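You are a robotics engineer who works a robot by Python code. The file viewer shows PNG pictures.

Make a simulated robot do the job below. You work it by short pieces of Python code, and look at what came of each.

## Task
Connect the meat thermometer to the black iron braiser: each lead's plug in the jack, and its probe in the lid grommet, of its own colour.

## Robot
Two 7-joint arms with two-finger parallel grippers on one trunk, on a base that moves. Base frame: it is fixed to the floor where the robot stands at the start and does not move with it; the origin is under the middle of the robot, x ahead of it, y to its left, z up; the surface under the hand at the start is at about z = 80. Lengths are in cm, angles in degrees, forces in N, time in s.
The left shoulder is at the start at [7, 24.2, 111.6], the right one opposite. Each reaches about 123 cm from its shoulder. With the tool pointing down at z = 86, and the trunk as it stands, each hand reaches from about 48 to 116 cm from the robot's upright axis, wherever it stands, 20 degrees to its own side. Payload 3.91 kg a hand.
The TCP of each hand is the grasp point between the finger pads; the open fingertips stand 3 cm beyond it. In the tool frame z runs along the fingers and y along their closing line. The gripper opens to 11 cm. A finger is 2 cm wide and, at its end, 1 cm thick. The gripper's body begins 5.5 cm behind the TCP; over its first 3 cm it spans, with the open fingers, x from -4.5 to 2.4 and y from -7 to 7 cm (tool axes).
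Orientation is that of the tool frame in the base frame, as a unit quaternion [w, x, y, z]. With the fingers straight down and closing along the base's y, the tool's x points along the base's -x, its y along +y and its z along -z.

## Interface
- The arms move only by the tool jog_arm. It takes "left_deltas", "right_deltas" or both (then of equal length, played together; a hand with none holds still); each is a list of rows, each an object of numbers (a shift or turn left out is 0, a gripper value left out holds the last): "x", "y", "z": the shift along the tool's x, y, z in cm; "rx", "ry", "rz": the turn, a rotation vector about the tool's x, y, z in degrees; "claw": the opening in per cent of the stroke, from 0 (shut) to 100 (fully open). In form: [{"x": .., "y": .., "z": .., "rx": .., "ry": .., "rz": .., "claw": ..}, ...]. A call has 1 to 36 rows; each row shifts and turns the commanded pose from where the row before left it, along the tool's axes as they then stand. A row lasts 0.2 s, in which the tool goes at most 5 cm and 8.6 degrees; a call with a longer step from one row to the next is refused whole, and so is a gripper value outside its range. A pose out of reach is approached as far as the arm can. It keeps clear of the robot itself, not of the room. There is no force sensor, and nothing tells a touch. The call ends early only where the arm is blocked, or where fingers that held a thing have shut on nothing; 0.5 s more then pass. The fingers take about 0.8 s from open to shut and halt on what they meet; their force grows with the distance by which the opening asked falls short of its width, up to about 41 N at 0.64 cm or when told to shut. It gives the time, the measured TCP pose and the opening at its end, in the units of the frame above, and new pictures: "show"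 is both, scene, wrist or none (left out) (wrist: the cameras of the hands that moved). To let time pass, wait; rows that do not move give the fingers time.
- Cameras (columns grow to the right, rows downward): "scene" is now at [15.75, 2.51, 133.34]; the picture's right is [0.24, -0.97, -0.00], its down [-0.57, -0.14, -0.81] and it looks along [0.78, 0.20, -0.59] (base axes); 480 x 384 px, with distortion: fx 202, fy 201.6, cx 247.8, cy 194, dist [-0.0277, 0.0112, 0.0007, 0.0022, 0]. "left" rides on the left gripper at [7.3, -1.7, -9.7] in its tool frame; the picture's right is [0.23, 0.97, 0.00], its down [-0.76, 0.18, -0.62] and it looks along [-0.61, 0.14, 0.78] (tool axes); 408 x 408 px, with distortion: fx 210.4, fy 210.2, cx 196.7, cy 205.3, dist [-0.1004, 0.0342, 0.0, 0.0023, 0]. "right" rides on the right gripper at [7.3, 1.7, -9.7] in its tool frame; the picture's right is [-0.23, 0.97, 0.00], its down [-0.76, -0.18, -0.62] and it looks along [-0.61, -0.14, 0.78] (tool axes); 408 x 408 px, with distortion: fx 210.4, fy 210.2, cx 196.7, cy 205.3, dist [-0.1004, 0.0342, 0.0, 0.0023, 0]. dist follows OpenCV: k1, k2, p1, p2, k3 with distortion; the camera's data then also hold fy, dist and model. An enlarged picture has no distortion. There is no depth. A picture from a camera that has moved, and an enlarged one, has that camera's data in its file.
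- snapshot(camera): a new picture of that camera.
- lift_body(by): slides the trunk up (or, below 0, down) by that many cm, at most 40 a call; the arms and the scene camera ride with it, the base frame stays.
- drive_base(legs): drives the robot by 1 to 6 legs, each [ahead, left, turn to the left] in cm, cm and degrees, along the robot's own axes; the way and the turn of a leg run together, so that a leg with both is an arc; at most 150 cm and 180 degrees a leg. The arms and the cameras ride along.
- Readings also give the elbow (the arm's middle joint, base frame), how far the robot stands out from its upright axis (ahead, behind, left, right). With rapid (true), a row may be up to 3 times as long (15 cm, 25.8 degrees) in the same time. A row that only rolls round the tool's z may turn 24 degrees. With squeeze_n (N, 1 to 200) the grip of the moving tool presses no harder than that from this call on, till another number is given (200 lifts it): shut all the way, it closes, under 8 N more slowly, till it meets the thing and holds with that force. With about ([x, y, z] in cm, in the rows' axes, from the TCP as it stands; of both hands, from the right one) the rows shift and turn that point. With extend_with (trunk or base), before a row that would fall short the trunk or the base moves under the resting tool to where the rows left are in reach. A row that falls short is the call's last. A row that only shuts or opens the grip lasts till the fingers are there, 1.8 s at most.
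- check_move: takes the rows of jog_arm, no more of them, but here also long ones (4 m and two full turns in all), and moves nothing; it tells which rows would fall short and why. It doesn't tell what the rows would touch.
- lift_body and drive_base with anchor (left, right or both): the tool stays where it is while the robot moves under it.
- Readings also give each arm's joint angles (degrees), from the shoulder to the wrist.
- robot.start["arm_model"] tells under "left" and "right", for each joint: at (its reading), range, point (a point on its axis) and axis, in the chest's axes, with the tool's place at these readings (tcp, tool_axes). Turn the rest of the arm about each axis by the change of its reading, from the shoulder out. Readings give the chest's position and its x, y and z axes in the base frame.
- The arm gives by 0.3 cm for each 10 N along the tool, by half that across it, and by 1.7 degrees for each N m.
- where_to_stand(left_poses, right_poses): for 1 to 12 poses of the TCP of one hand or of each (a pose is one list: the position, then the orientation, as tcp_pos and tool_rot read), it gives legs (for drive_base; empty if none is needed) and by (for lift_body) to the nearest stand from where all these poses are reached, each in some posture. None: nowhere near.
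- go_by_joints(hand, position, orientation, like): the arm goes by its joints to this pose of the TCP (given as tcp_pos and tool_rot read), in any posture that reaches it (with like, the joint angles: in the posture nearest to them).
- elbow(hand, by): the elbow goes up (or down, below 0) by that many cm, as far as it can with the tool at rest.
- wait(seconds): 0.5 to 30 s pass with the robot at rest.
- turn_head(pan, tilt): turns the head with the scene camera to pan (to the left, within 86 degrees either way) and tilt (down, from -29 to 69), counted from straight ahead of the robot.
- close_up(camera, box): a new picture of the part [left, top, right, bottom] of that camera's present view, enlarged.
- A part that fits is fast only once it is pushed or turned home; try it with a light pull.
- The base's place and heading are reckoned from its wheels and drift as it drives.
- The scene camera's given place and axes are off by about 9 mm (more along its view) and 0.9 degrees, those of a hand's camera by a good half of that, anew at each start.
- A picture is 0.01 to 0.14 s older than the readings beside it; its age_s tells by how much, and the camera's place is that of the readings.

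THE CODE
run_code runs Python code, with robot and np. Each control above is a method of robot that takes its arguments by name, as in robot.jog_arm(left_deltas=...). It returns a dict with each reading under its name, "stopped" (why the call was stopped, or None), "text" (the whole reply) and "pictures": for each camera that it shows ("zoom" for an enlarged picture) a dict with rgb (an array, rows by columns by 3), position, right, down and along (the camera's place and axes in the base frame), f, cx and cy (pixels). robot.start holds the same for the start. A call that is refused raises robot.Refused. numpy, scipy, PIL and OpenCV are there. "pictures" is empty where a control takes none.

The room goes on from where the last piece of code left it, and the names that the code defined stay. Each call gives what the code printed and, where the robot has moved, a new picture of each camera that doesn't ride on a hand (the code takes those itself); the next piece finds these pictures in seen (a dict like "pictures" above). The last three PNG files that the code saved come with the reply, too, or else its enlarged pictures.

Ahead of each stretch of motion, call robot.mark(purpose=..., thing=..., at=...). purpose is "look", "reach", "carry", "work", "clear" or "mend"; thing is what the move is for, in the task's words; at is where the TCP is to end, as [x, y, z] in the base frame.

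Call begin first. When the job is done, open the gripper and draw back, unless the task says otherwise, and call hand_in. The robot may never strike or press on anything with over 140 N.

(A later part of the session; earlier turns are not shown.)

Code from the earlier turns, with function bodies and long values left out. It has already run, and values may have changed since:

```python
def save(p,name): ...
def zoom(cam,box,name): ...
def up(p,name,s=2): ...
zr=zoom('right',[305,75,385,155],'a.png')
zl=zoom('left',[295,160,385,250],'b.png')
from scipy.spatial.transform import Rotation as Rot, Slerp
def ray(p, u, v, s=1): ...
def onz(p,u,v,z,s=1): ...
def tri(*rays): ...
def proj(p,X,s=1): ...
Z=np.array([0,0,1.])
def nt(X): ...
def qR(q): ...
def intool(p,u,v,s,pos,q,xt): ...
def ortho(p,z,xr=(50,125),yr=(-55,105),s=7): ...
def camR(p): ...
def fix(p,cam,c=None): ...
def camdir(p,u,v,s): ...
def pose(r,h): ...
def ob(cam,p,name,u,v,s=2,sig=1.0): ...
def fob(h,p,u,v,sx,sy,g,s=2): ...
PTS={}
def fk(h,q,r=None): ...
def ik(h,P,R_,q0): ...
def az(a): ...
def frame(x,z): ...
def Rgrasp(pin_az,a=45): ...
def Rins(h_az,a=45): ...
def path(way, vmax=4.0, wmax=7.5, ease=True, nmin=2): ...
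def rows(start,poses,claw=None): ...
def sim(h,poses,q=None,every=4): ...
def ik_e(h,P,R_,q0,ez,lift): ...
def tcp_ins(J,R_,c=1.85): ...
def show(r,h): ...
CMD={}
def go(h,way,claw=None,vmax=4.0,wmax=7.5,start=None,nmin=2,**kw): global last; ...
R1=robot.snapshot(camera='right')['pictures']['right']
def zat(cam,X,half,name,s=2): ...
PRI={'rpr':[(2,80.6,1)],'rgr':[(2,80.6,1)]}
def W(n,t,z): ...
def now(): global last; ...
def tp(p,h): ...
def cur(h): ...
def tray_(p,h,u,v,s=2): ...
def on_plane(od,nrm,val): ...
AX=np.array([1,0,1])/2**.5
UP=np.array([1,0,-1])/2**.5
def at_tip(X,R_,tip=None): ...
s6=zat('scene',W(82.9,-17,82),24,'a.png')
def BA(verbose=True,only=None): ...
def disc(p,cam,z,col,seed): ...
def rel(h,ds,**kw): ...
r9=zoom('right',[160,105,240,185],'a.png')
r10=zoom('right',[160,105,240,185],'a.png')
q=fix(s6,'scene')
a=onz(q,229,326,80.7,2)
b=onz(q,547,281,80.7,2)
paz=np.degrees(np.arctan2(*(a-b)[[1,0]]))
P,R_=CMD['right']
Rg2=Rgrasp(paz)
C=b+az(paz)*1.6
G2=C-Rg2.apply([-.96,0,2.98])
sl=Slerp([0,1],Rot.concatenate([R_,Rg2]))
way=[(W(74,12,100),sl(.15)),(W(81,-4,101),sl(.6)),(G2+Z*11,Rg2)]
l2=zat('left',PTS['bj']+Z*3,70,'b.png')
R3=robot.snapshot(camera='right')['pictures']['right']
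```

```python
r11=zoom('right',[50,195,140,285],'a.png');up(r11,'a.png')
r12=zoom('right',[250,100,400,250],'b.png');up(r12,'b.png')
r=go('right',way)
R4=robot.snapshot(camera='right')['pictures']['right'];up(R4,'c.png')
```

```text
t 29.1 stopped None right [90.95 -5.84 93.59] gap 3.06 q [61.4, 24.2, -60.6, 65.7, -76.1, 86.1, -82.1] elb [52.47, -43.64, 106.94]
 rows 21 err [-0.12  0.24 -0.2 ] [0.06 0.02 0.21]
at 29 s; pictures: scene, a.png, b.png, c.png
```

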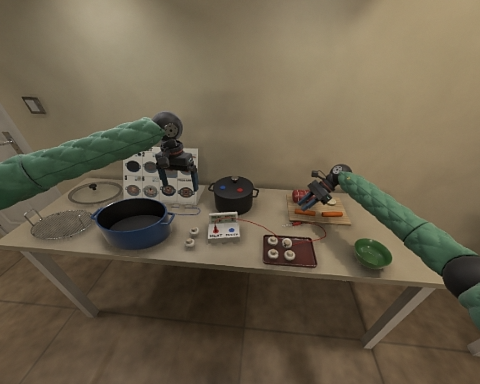

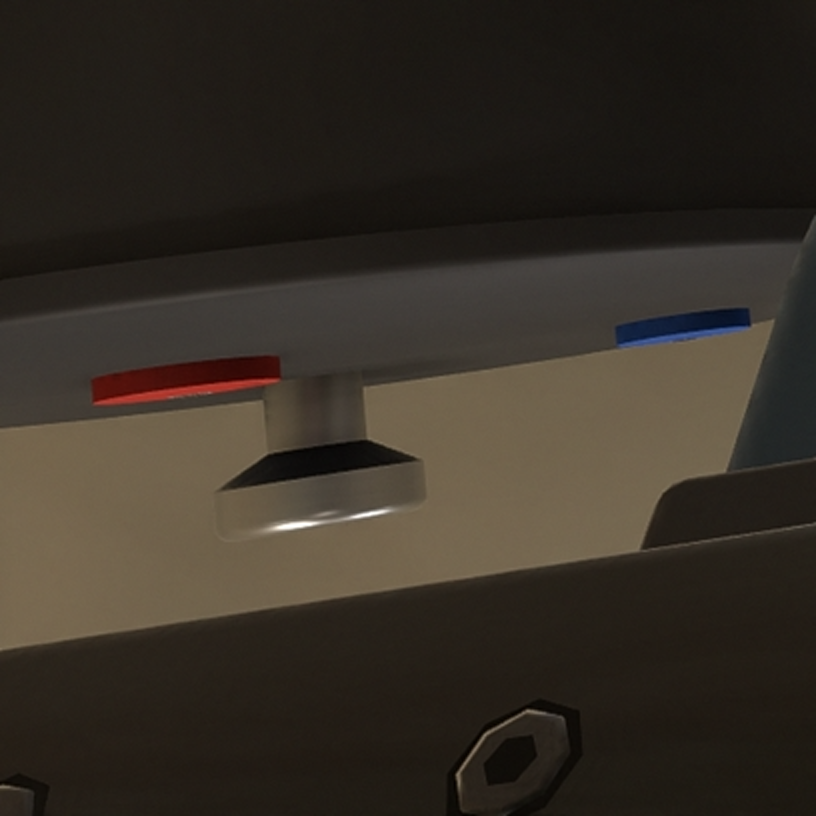

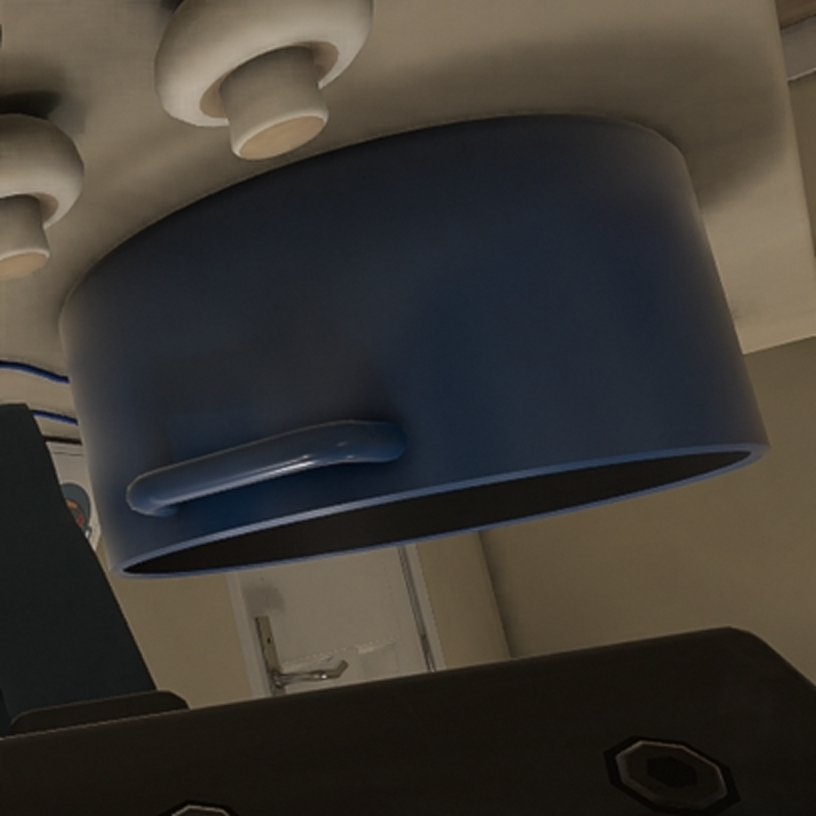

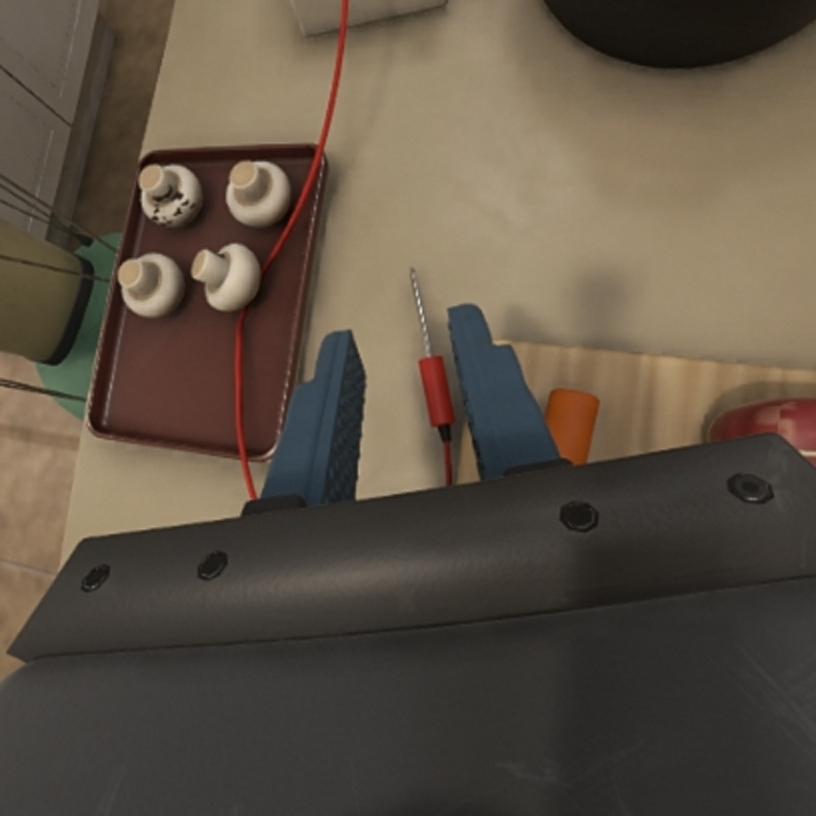

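```python
ob('right',r11,'rg',189,396,sig=1.5);ob('right',r11,'bg',684,339,sig=1.5)
r13=zoom('right',[150,122,280,252],'a.png');up(r13,'a.png')
s9=zat('scene',W(82.9,-19,82),30,'b.png')
r14=zoom('right',[55,70,165,180],'c.png');up(r14,'c.png')
BA(only=['rg','bg'])
```

```text
b.png pred [490.86 384.47] f 1282.9
cost 12.6 finger [0.96 3.   0.07]
left [ 0.01  0.28 -0.35 -0.23  0.05 -0.12] [0.07 0.07 0.05 0.21 0.21 0.09]
right [-0.38  0.26  0.38  0.18  0.02  0.  ] [0.04 0.05 0.05 0.18 0.14 0.07]
scene [-0.48  0.9   0.91 -0.04  0.97 -0.2 ] [0.29 0.19 0.11 0.14 0.19 0.09]
bg [94.98 34.55 92.75] [0.26 0.16 0.14] nt [99.08 19.96 92.75]
rg [94.86 25.55 92.77] [0.26 0.12 0.13] nt [97.61 11.08 92.77]
max res 1.1 11 37
at 29 s; pictures: a.png, b.png, c.png
```

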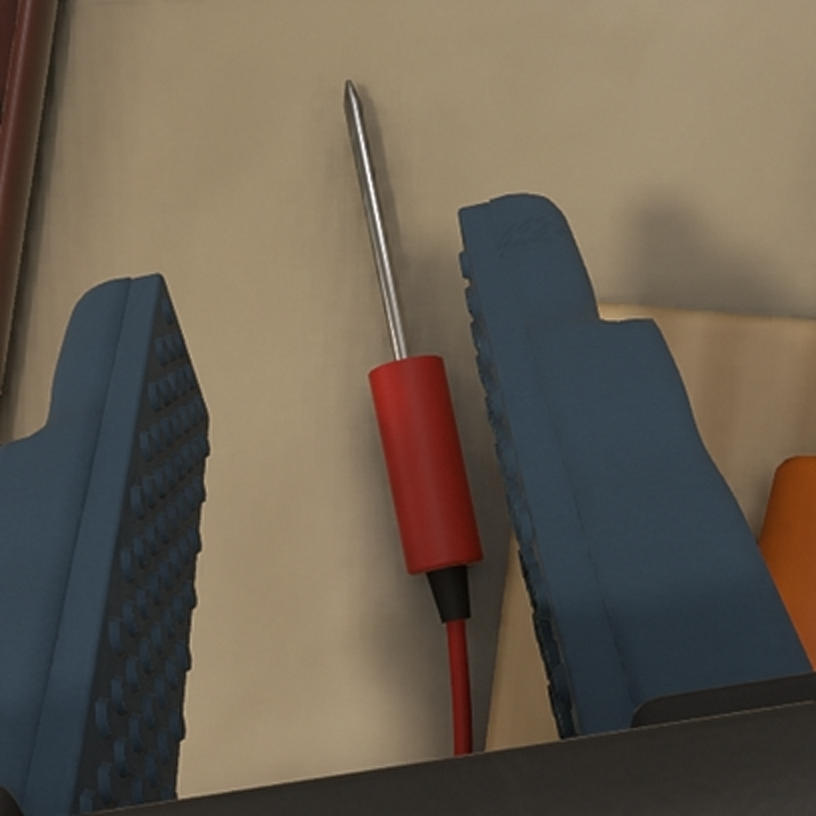

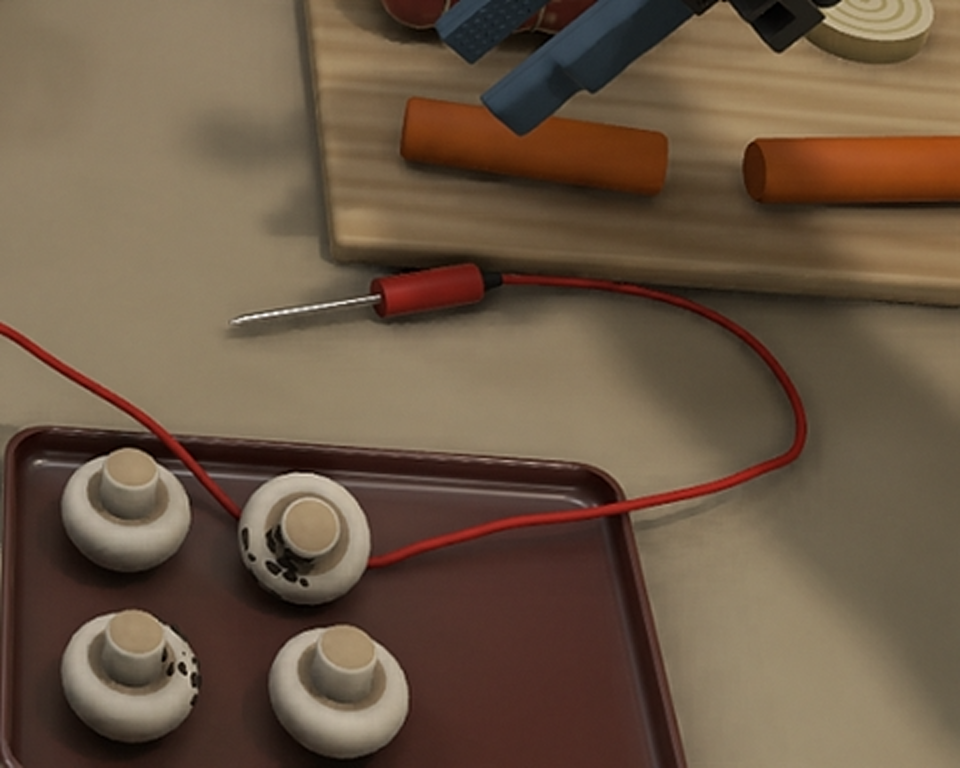

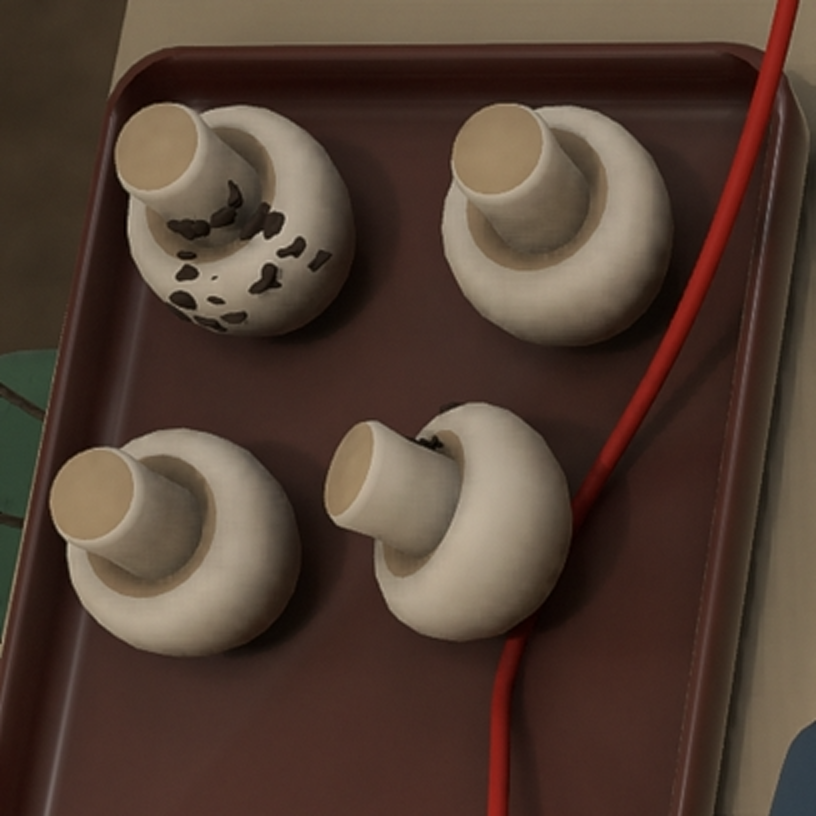

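```python
c=fix(r13,'right');q=fix(s9,'scene')
print(tri(ray(c,349,80,2),ray(q,230,323,2)),tri(ray(c,456,620,2),ray(q,502,279,2)))
E={n:onz(c,*uv,80.75,2) for n,uv in dict(tip=(349,80),fl=(369,374),fr=(442,358),bl=(409,573),br=(483,558),rel=(456,620)).items()}
for n in E: print(n,nt(E[n]))
d=E['tip']-E['rel'];paz=np.degrees(np.arctan2(d[1],d[0]));print(paz,np.linalg.norm(d),np.linalg.norm(E['tip']-(E['fl']+E['fr'])/2),np.linalg.norm(E['fl']-E['fr']))
for z in (81,81.5,82): print('board',z,nt(onz(c,510,545,z,2)),nt(onz(c,485,748,z,2)),nt(onz(fix(R1,'right'),570,297,z,2)),nt(onz(fix(R1,'right'),610,456,z,2)))
print('board bottom',nt(onz(fix(zr,'right'),400,655,80.2,2)),nt(onz(fix(zr,'right'),100,759,80.2,2)))
print('carrot',nt(tri(ray(fix(R4,'right'),574,393,2),ray(q,405,128,2))[0]))
```

```text
(array([86.99,  3.12, 80.67]), [0.07, 0.07]) (array([91.89, -6.76, 80.69]), [0.11, 0.11])
tip [86.52 -9.9  80.75]
fl [ 87.66 -15.78  80.75]
fr [ 89.03 -15.34  80.75]
bl [ 88.9  -19.54  80.75]
br [ 90.25 -19.09  80.75]
rel [ 89.88 -20.32  80.75]
116.48392842650459 10.952030537109048 5.951773574425836 1.4406402445472848
board 81 [ 90.72 -18.81  81.  ] [ 90.7 -22.6  81. ] [ 90.67 -14.43  81.  ] [ 90.7  -22.41  81.  ]
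board 81.5 [ 90.73 -18.85  81.5 ] [ 90.7  -22.56  81.5 ] [ 90.51 -14.59  81.5 ] [ 90.53 -22.38  81.5 ]
board 82 [ 90.73 -18.89  82.  ] [ 90.7  -22.53  82.  ] [ 90.35 -14.75  82.  ] [ 90.37 -22.35  82.  ]
board bottom [ 90.68 -15.05  80.2 ] [ 90.79 -21.3   80.2 ]
carrot [ 96.18 -17.1   82.62]
at 29 s; pictures: none, as the robot has not moved
```

```python
CN=np.array([-.96,0,2.98])
Rg2=Rgrasp(104)
def at_c(n,t,z,R_): return (W(n,t,z)-R_.apply(CN),R_)
print(tp(r13,'right')[0],CMD['right'][0])
robot.mark(purpose='reach',thing='red probe',at=[float(x) for x in at_c(88.15,-17.35,80.05,Rg2)[0]])
r=go('right',[at_c(88.15,-15.6,85,Rg2),at_c(88.15,-15.5,82.2,Rg2)],claw=(28,21),vmax=2.5)
r15=zoom('right',[140,100,280,240],'a.png');up(r15,'a.png');P,R_=tp(r15,'right');print(nt(P+R_.apply(CN)))
```

```text
[91.01 -5.91 93.59] [91.07 -6.08 93.79]
t 30.7 stopped None right [89.64 -3.41 85.  ] gap 2.29 q [55.5, 24.2, -61.4, 67.7, -80.6, 73.6, -75.3] elb [49.96, -43.35, 102.5]
 rows 6 err [-0.18  0.12  0.01] [-0.09 -0.06  0.14]
[ 88.01 -15.47  82.3 ]
at 31 s; pictures: scene, a.png
```

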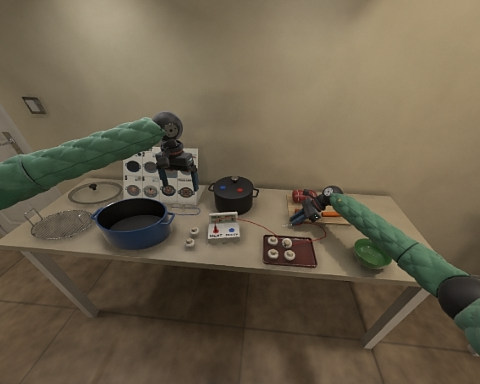

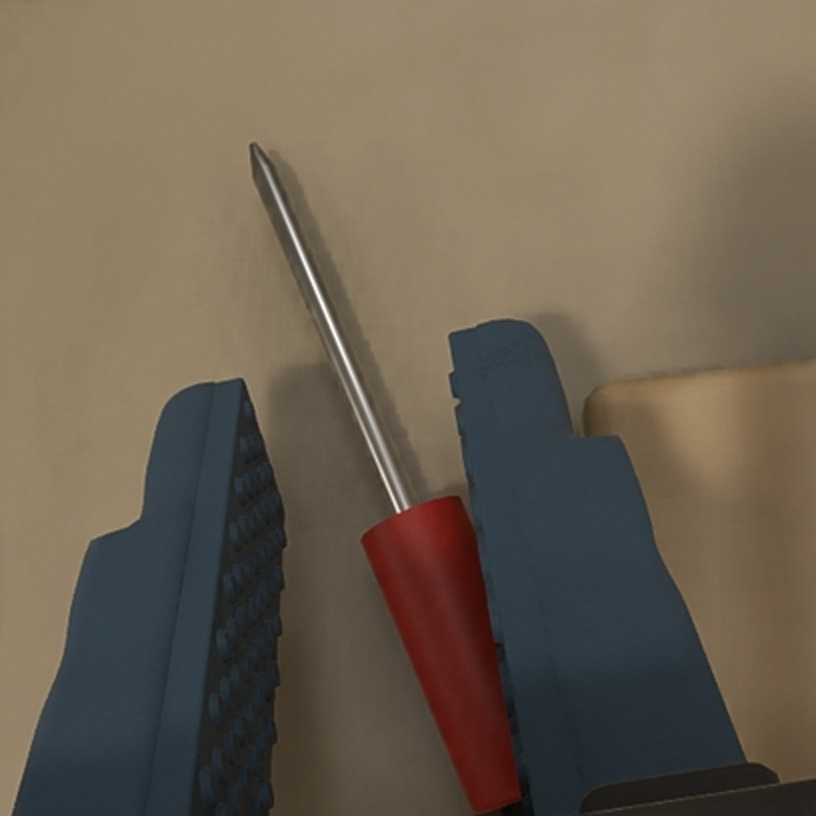

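```python
c=fix(r15,'right');print(nt(onz(c,458,497,80.72,2)),nt(onz(c,361,540,80.72,2)),nt(onz(c,583,420,81,2)),nt(onz(c,566,400,84.5,2)))
r=go('right',[at_c(88.25,-15.6,80.3,Rg2),at_c(88.15,-17.5,80.05,Rg2)],vmax=1.2)
r16=zoom('right',[140,70,280,210+30],'a.png');up(r16,'a.png');P,R_=tp(r16,'right');print(nt(P+R_.apply(CN)))
if nt(P+R_.apply(CN))[2]<80.3:
    last=robot.jog_arm(right_deltas=[{'claw':0}]);show(last,'right')
    r17=zoom('right',[120,55,290,225],'b.png');up(r17,'b.png');P,R_=tp(r17,'right');print(nt(P+R_.apply(CN)))
```

```text
[ 88.93 -15.28  80.72] [ 87.55 -15.75  80.72] [ 90.67 -14.46  81.  ] [ 90.27 -15.14  84.5 ]
t 32.3 stopped None right [90.   -5.26 82.94] gap 2.28 q [54.6, 24.5, -61.2, 65.6, -80.0, 73.6, -78.3] elb [49.47, -43.57, 101.84]
 rows 6 err [-0.12  0.25  0.1 ] [-0.01 -0.07 -0.05]
[ 88.16 -17.33  80.12]
t 32.9 stopped None right [90.19 -5.54 82.8 ] gap 1.34 q [54.6, 24.4, -61.1, 65.4, -79.9, 73.7, -78.4] elb [49.47, -43.57, 101.84]
[ 88.1  -17.36  80.08]
at 33 s; pictures: scene, a.png, b.png
```

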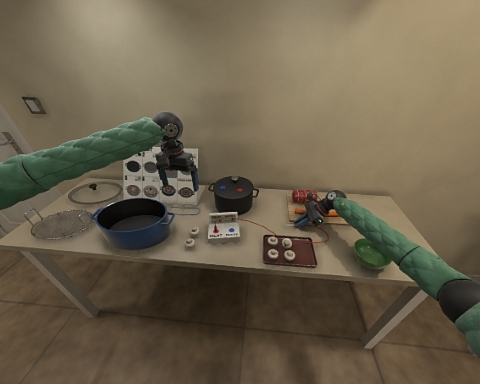

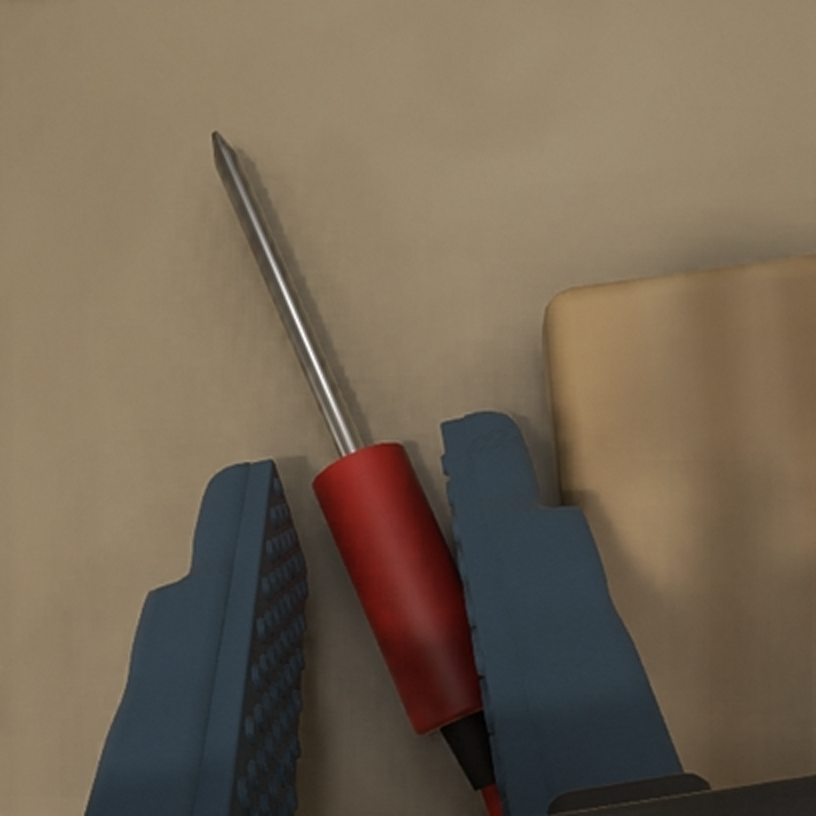

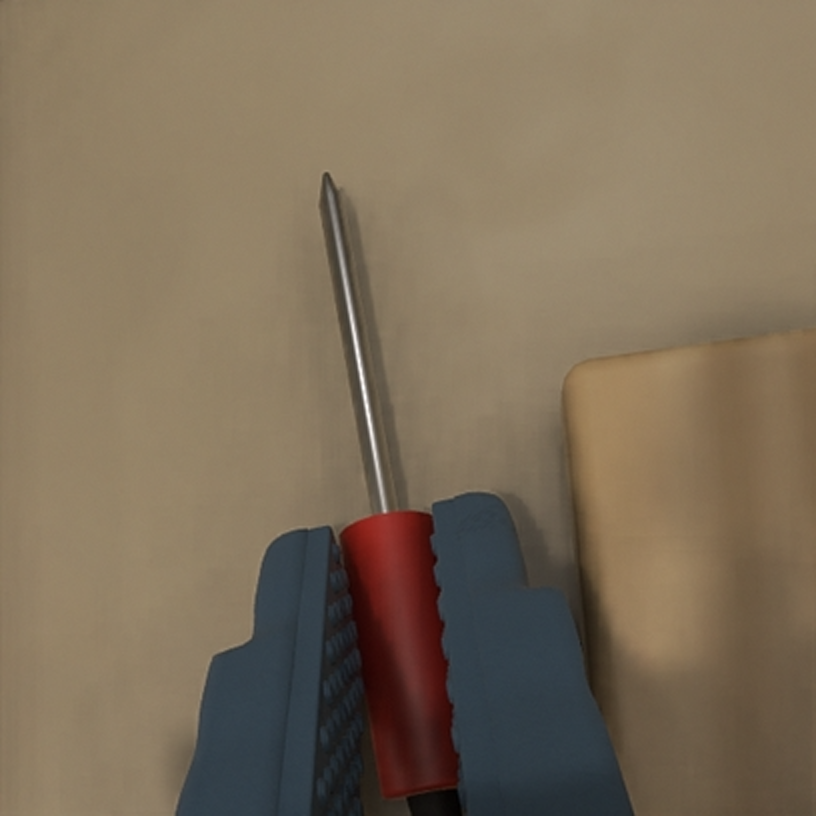

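```python
hv=CN@UP+0.64
for n,uv in dict(tip=(326,173),fl=(340,533),back_l=(382,798),back_r=(458,786),front_top=(395,511)).items():
    od=tray_(r17,'right',*uv);a=on_plane(od,UP,hv+(0.72 if n=='front_top' else 0));print(n,a,'ax',round(a@AX,2))
print('finger front corner ax',np.array([.96,0,2.99])@AX)
TIP=on_plane(tray_(r17,'right',326,173),UP,hv)
s10=zat('scene',W(87,-16,81),20,'b.png')
```

```text
tip [ 4.66 -0.02  7.7 ] ax 8.74
fl [ 0.53 -0.73  3.57] ax 2.9
back_l [-2.34 -0.76  0.69] ax -1.17
back_r [-2.35  0.37  0.68] ax -1.18
front_top [0.97 0.2  2.99] ax 2.8
finger front corner ax 2.7930717856868625
b.png pred [491.78 399.76] f 1932.6
at 33 s; pictures: b.png
```

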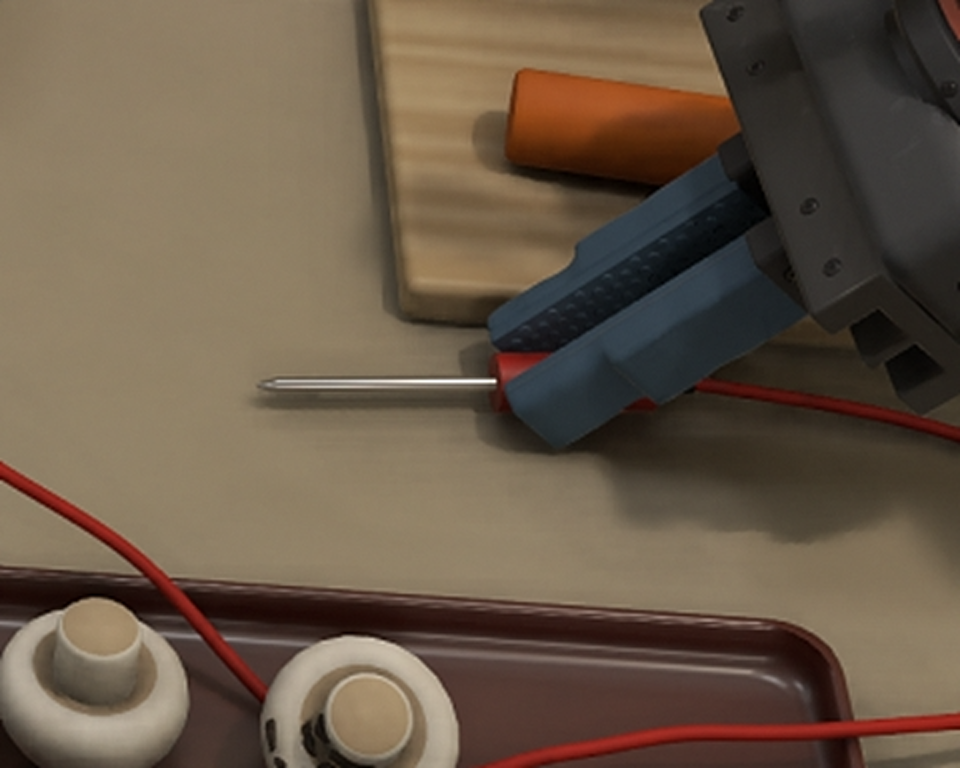

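```python
HC=TIP-AX*7.5
Ri2=Rins(100)
def roll(f): return Rot.from_euler('z',-4*f,degrees=True)*Rg2*Rot.from_euler('z',180*f,degrees=True)
print(np.degrees((roll(1)*Ri2.inv()).magnitude()))
P0=CMD['right'][0]
way=[(P0+Z*4,Rg2),at_tip(W(92,-20,95),roll(.1),HC),at_tip(W(99,-19,105),roll(.3),HC),at_tip(W(102,-7,106),roll(.65),HC),at_tip(W(100,6,104.5),roll(.95),HC),at_tip(PTS['rg']+Z*1.5,Ri2)]
ps=path([CMD['right']]+way);sim('right',ps)
print(robot.check_move(right_deltas=rows(CMD['right'],way+[at_tip(PTS['rg']-Z*6.2,Ri2)]))['text'])
robot.mark(purpose='carry',thing='red probe',at=[float(x) for x in way[-1][0]])
r=go('right',way[:3],vmax=3.5)
s11=zat('scene',W(86,-8,86),48,'b.png')
r18=zoom('right',[120,55,290,225],'a.png');up(r18,'a.png')
```

```text
1.0057797016136035e-14
0 [90.12 -5.51 84.43] [ 55.  24. -61.  64. -80.  75. -78.] err 0.00 elb [ 50. -43. 102.] wr [ 93. -19.  98.]
4 [94.97 -7.18 98.  ] [ 64.  24. -60.  63. -76.  81. -54.] err 0.00 elb [ 54. -43. 109.] wr [ 98. -20. 111.]
8 [101.27  -5.59 106.69] [ 73.  18. -61.  49. -74.  85. -26.] err 0.00 elb [ 58. -37. 116.] wr [104. -19. 120.]
12 [102.37  -1.58 107.3 ] [ 75.  14. -63.  45. -73.  84.   3.] err 0.00 elb [ 59. -34. 118.] wr [105. -15. 121.]
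16 [102.81   4.85 107.47] [ 77.   9. -66.  42. -72.  81.  34.] err 0.00 elb [ 60. -29. 119.] wr [106.  -8. 121.]
20 [102.03  10.85 107.22] [ 77.   6. -68.  41. -71.  78.  66.] err 0.00 elb [ 60. -26. 119.] wr [105.  -2. 121.]
24 [ 98.86  17.89 105.94] [ 76.   4. -71.  45. -72.  72. 101.] err 0.00 elb [ 60. -24. 118.] wr [101.   5. 119.]
27 [ 95.21  23.44 103.01] [ 75.   2. -74.  50. -73.  67. 117.] err 0.00 elb [ 60. -23. 116.] wr [ 98.  10. 116.]
every row is in reach
t 35.8 stopped None right [101.59  -5.15 106.91] gap 1.29 q [73.1, 18.6, -60.6, 52.0, -74.2, 85.1, -20.7] elb [57.69, -38.57, 116.35]
 rows 12 err [ 0.03  0.11 -0.04] [ 0.02 -0.06  0.14]
b.png pred [479.92 387.42] f 803.0
at 36 s; pictures: scene, b.png, a.png
```

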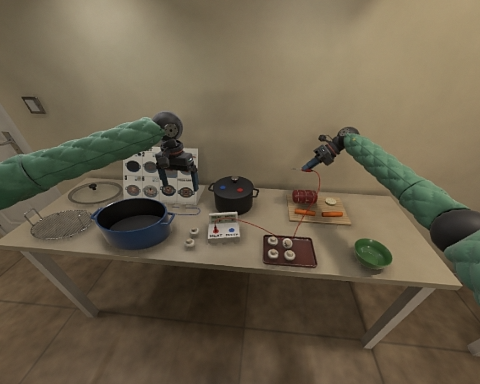

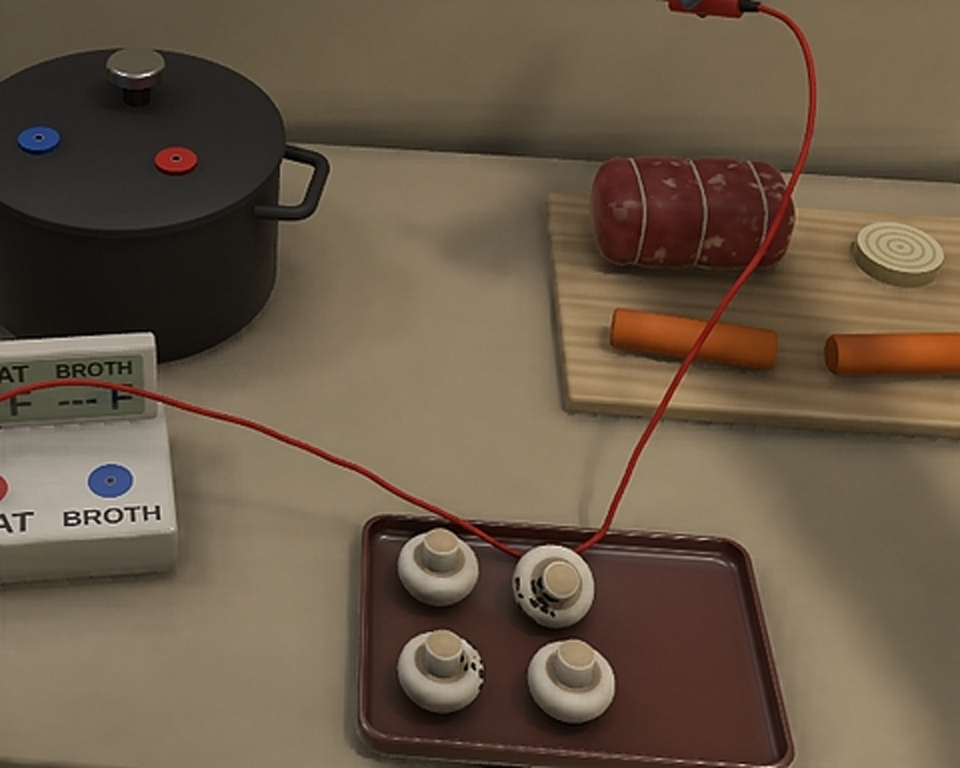

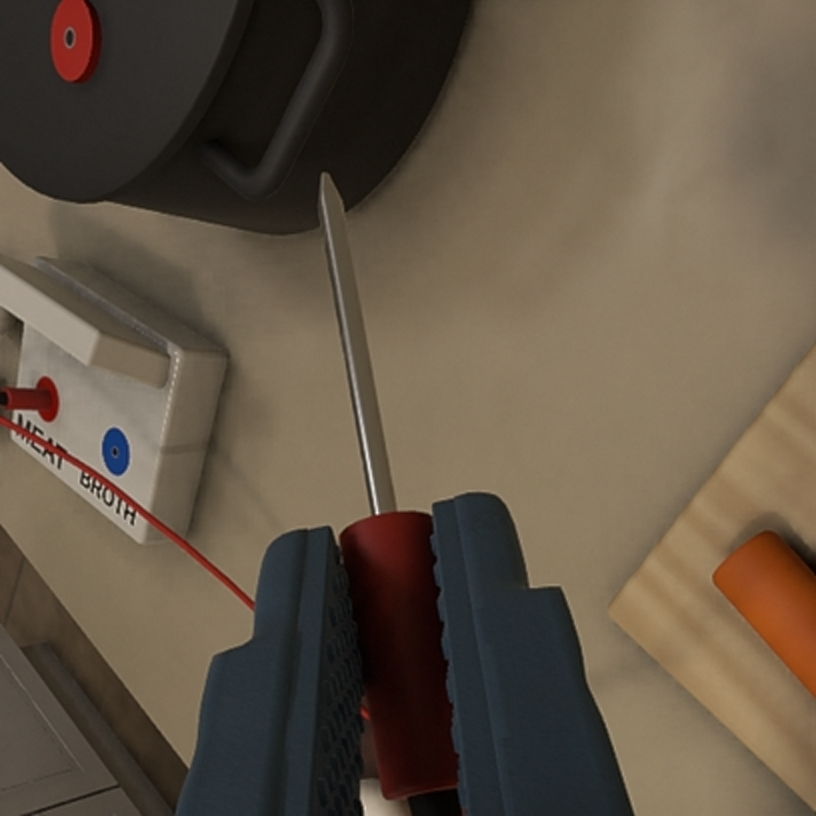

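```python
ob('right',r18,'rg',69,38);ob('right',r18,'bj2',115,452);ob('left',l2,'bj2',461,392)
way2=[at_tip(W(101,-18,112),roll(.42),HC),at_tip(W(102,-12,117),roll(.62),HC)]
sim('right',path([CMD['right']]+way2))
r=go('right',way2,vmax=2.5)
s11=zat('scene',W(86,-2,92),52,'b.png')
R5=robot.snapshot(camera='right')['pictures']['right'];up(R5,'a.png')
s12=zat('scene',W(75,-11,82),18,'c.png')
```

```text
0 [101.91  -5.21 108.03] [ 74.  17. -61.  48. -74.  86. -19.] err 0.00 elb [ 59. -37. 117.] wr [105. -18. 121.]
4 [103.55  -3.34 115.28] [ 80.  14. -62.  43. -72.  88.   9.] err 0.00 elb [ 60. -34. 122.] wr [106. -16. 129.]
8 [103.6    1.15 118.45] [ 82.  11. -63.  42. -71.  87.  38.] err 0.00 elb [ 61. -31. 124.] wr [106. -12. 132.]
9 [103.6    1.67 118.51] [ 83.  11. -64.  42. -71.  87.  40.] err 0.00 elb [ 61. -31. 124.] wr [106. -11. 132.]
t 38.8 stopped None right [103.56   1.91 118.47] gap 1.29 q [82.3, 12.5, -63.6, 45.9, -70.5, 86.0, 42.1] elb [60.18, -33.07, 124.1]
 rows 10 err [-0.04  0.24 -0.04] [0.06 0.05 0.16]
b.png pred [487.66 389.03] f 741.6
c.png pred [491.72 391.53] f 2136.2
at 41 s; pictures: scene, b.png, a.png, c.png
```

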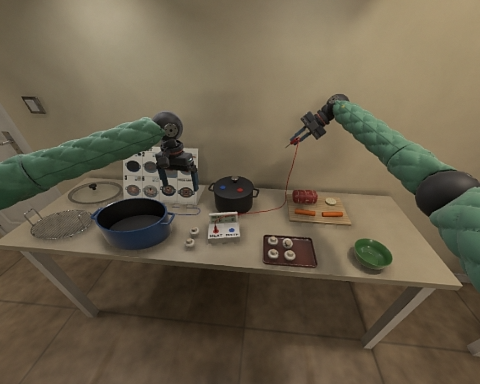

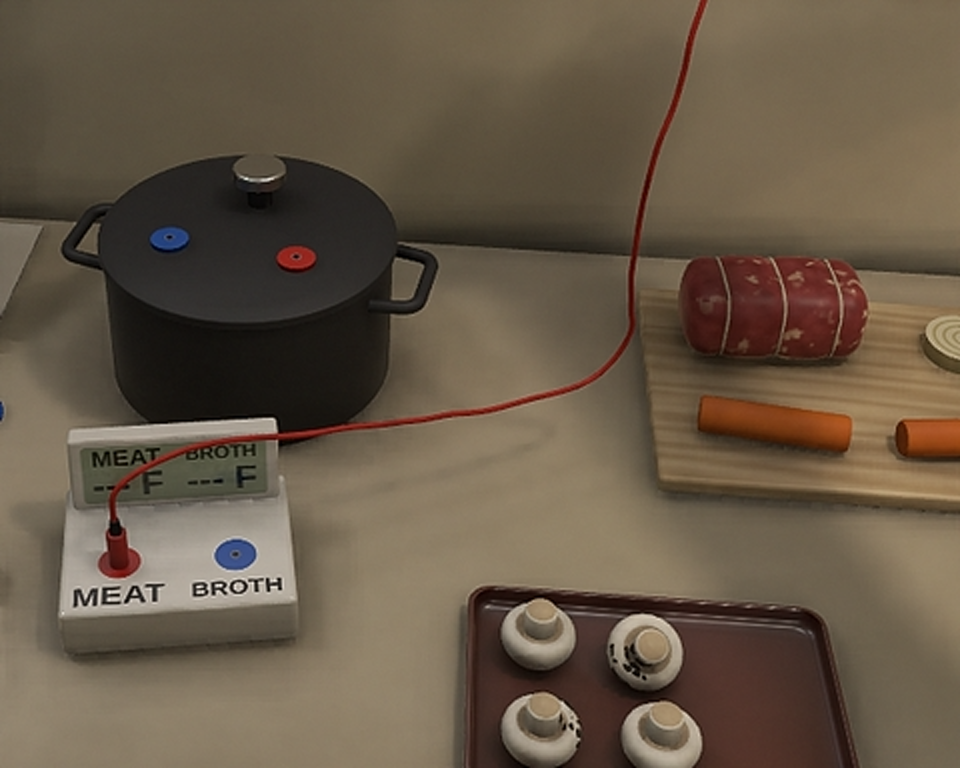

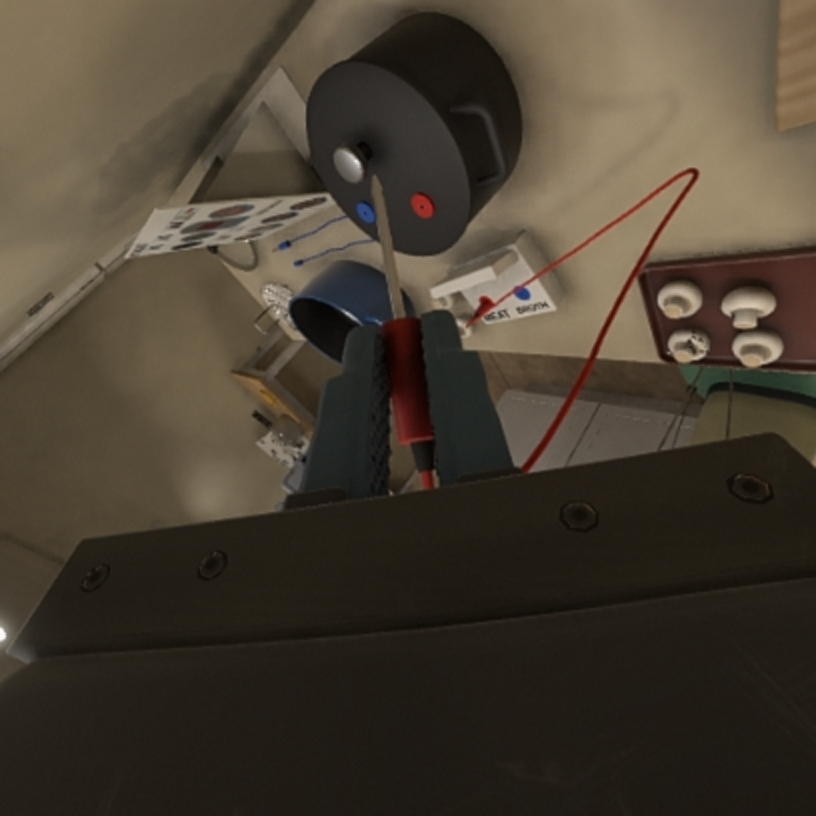

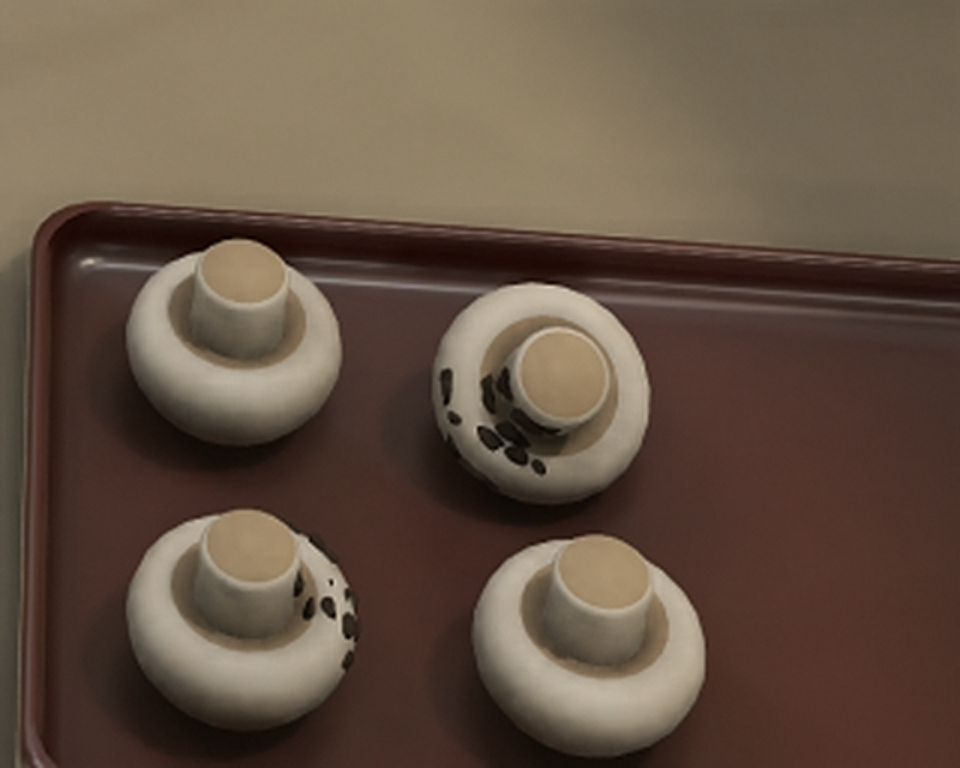

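```python
r19=zoom('right',[118,92,188,162],'a.png');up(r19,'a.png')
r20=zoom('right',[160,60,230,130],'b.png');up(r20,'b.png')
r21=zoom('right',[325,122,400,197],'c.png');up(r21,'c.png')
r22=zoom('right',[55,70,215,230],'d.png');import os;os.remove('d.png')
```

```text
at 41 s; pictures: a.png, b.png, c.png
```

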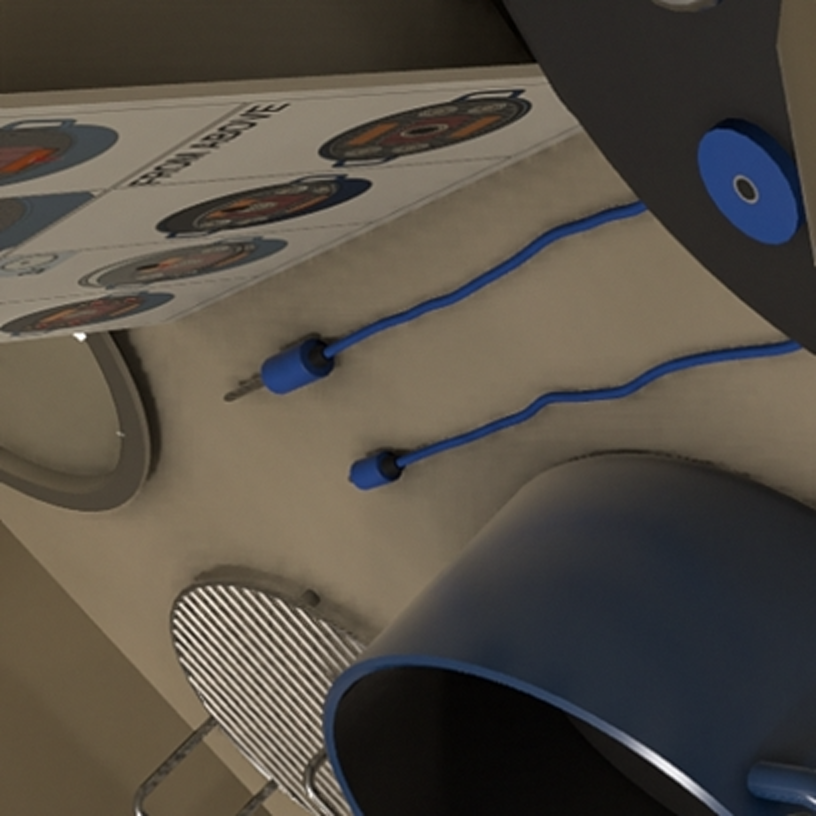

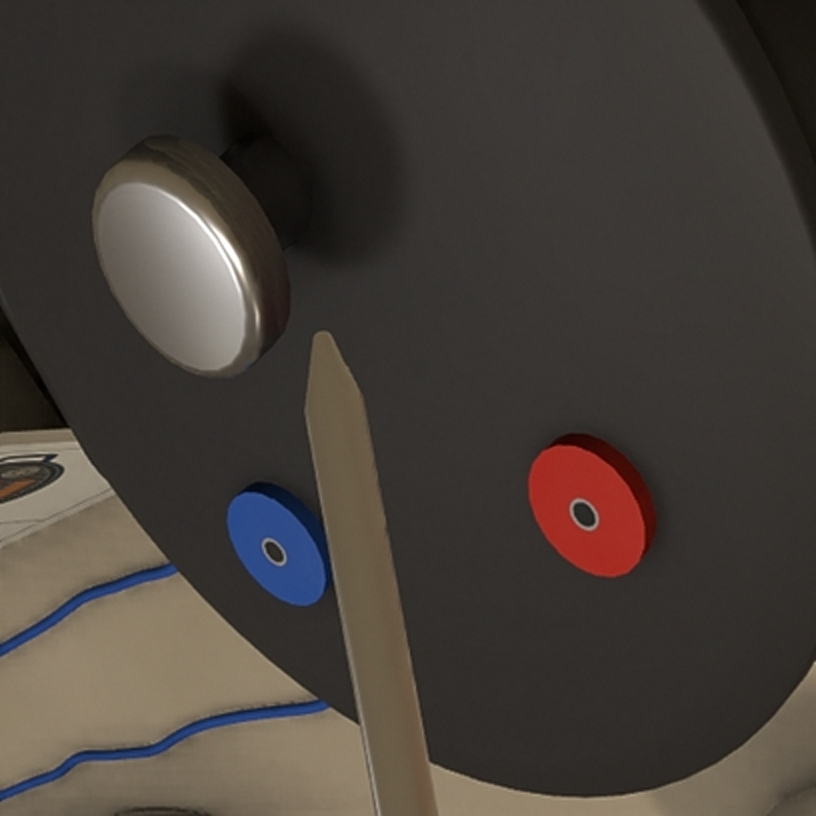

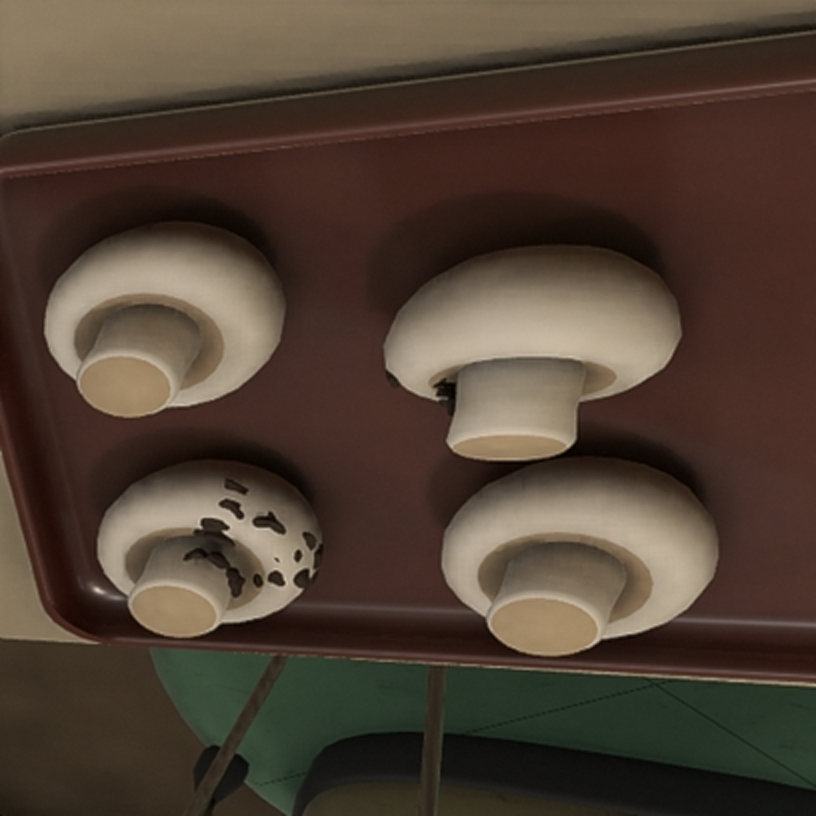

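```python
ob('right',r20,'rg',584,514);ob('right',r20,'bg',273.5,551.5)
ob('right',r19,'bpt',226,399,sig=1.5);ob('left',zl,'bpt',695,388);PRI['bpt']=[(2,80.65,.2)]
ob('right',r19,'cardBL',173,321,sig=2);ob('left',zl,'cardBL',608,470,sig=2);PRI['cardBL']=[(2,80.3,.4)]
BA(only=['rg','bg','bj2','bj','bpt','cardBL','card1','card5'])
TIP=on_plane(tray_(r20,'right',322,333),UP,hv);print(TIP)
way3=[at_tip(W(103,-4,108),roll(.82),HC),at_tip(W(102,4,104),roll(.97),HC),at_tip(PTS['rg']+Z*1.2,Ri2)]
r=go('right',way3,vmax=2.5)
r23=zoom('right',[145,45,225,125],'a.png');up(r23,'a.png');print(proj(fix(r23,'right'),PTS['rg'],2))
s13=zat('scene',W(88,2,88),48,'b.png')
s14=zat('scene',PTS['rg']+Z*4,14,'c.png')
```

```text
cost 13.8 finger [0.96 3.   0.07]
left [-0.02  0.26 -0.35 -0.28  0.15 -0.12] [0.06 0.06 0.05 0.19 0.19 0.08]
right [-0.4   0.27  0.39  0.2   0.1   0.04] [0.03 0.04 0.05 0.12 0.1  0.07]
scene [-0.4   0.92  0.88 -0.03  0.91 -0.21] [0.28 0.18 0.11 0.14 0.18 0.09]
bg [95.04 34.63 92.72] [0.09 0.09 0.08] nt [99.15 20.02 92.72]
bj [76.23 24.35 83.63] [0.1  0.07 0.13] nt [79.01 12.68 83.63]
bj2 [76.09 24.31 83.6 ] [0.14 0.14 0.17] nt [78.87 12.66 83.6 ]
bpt [82.13 90.88 80.69] [0.16 0.34 0.17] nt [94.8  77.58 80.69]
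card1 [ 98.87  91.57 104.01] [1.24 1.61 0.53] nt [111.45  75.76 104.01]
card5 [92.74 90.99 92.59] [0.72 1.07 0.54] nt [105.3   76.1   92.59]
cardBL [85.73 91.11 80.4 ] [0.2  0.44 0.24] nt [98.39 77.27 80.4 ]
rg [95.   25.63 92.71] [0.08 0.08 0.07] nt [97.77 11.14 92.71]
max res 1.1 11 46
[ 4.66 -0.04  7.69]
t 43.9 stopped None right [ 95.16  23.72 102.52] gap 1.31 q [74.0, 3.2, -72.2, 52.6, -74.8, 67.6, 118.8] elb [59.63, -23.58, 115.91]
 rows 14 err [-0.18  0.21 -0.12] [-0.08  0.2   0.54]
[[377.95 320.31]]
b.png pred [481.87 384.18] f 803.0
c.png pred [493.42 409.25] f 2755.8
at 44 s; pictures: scene, a.png, b.png, c.png
```

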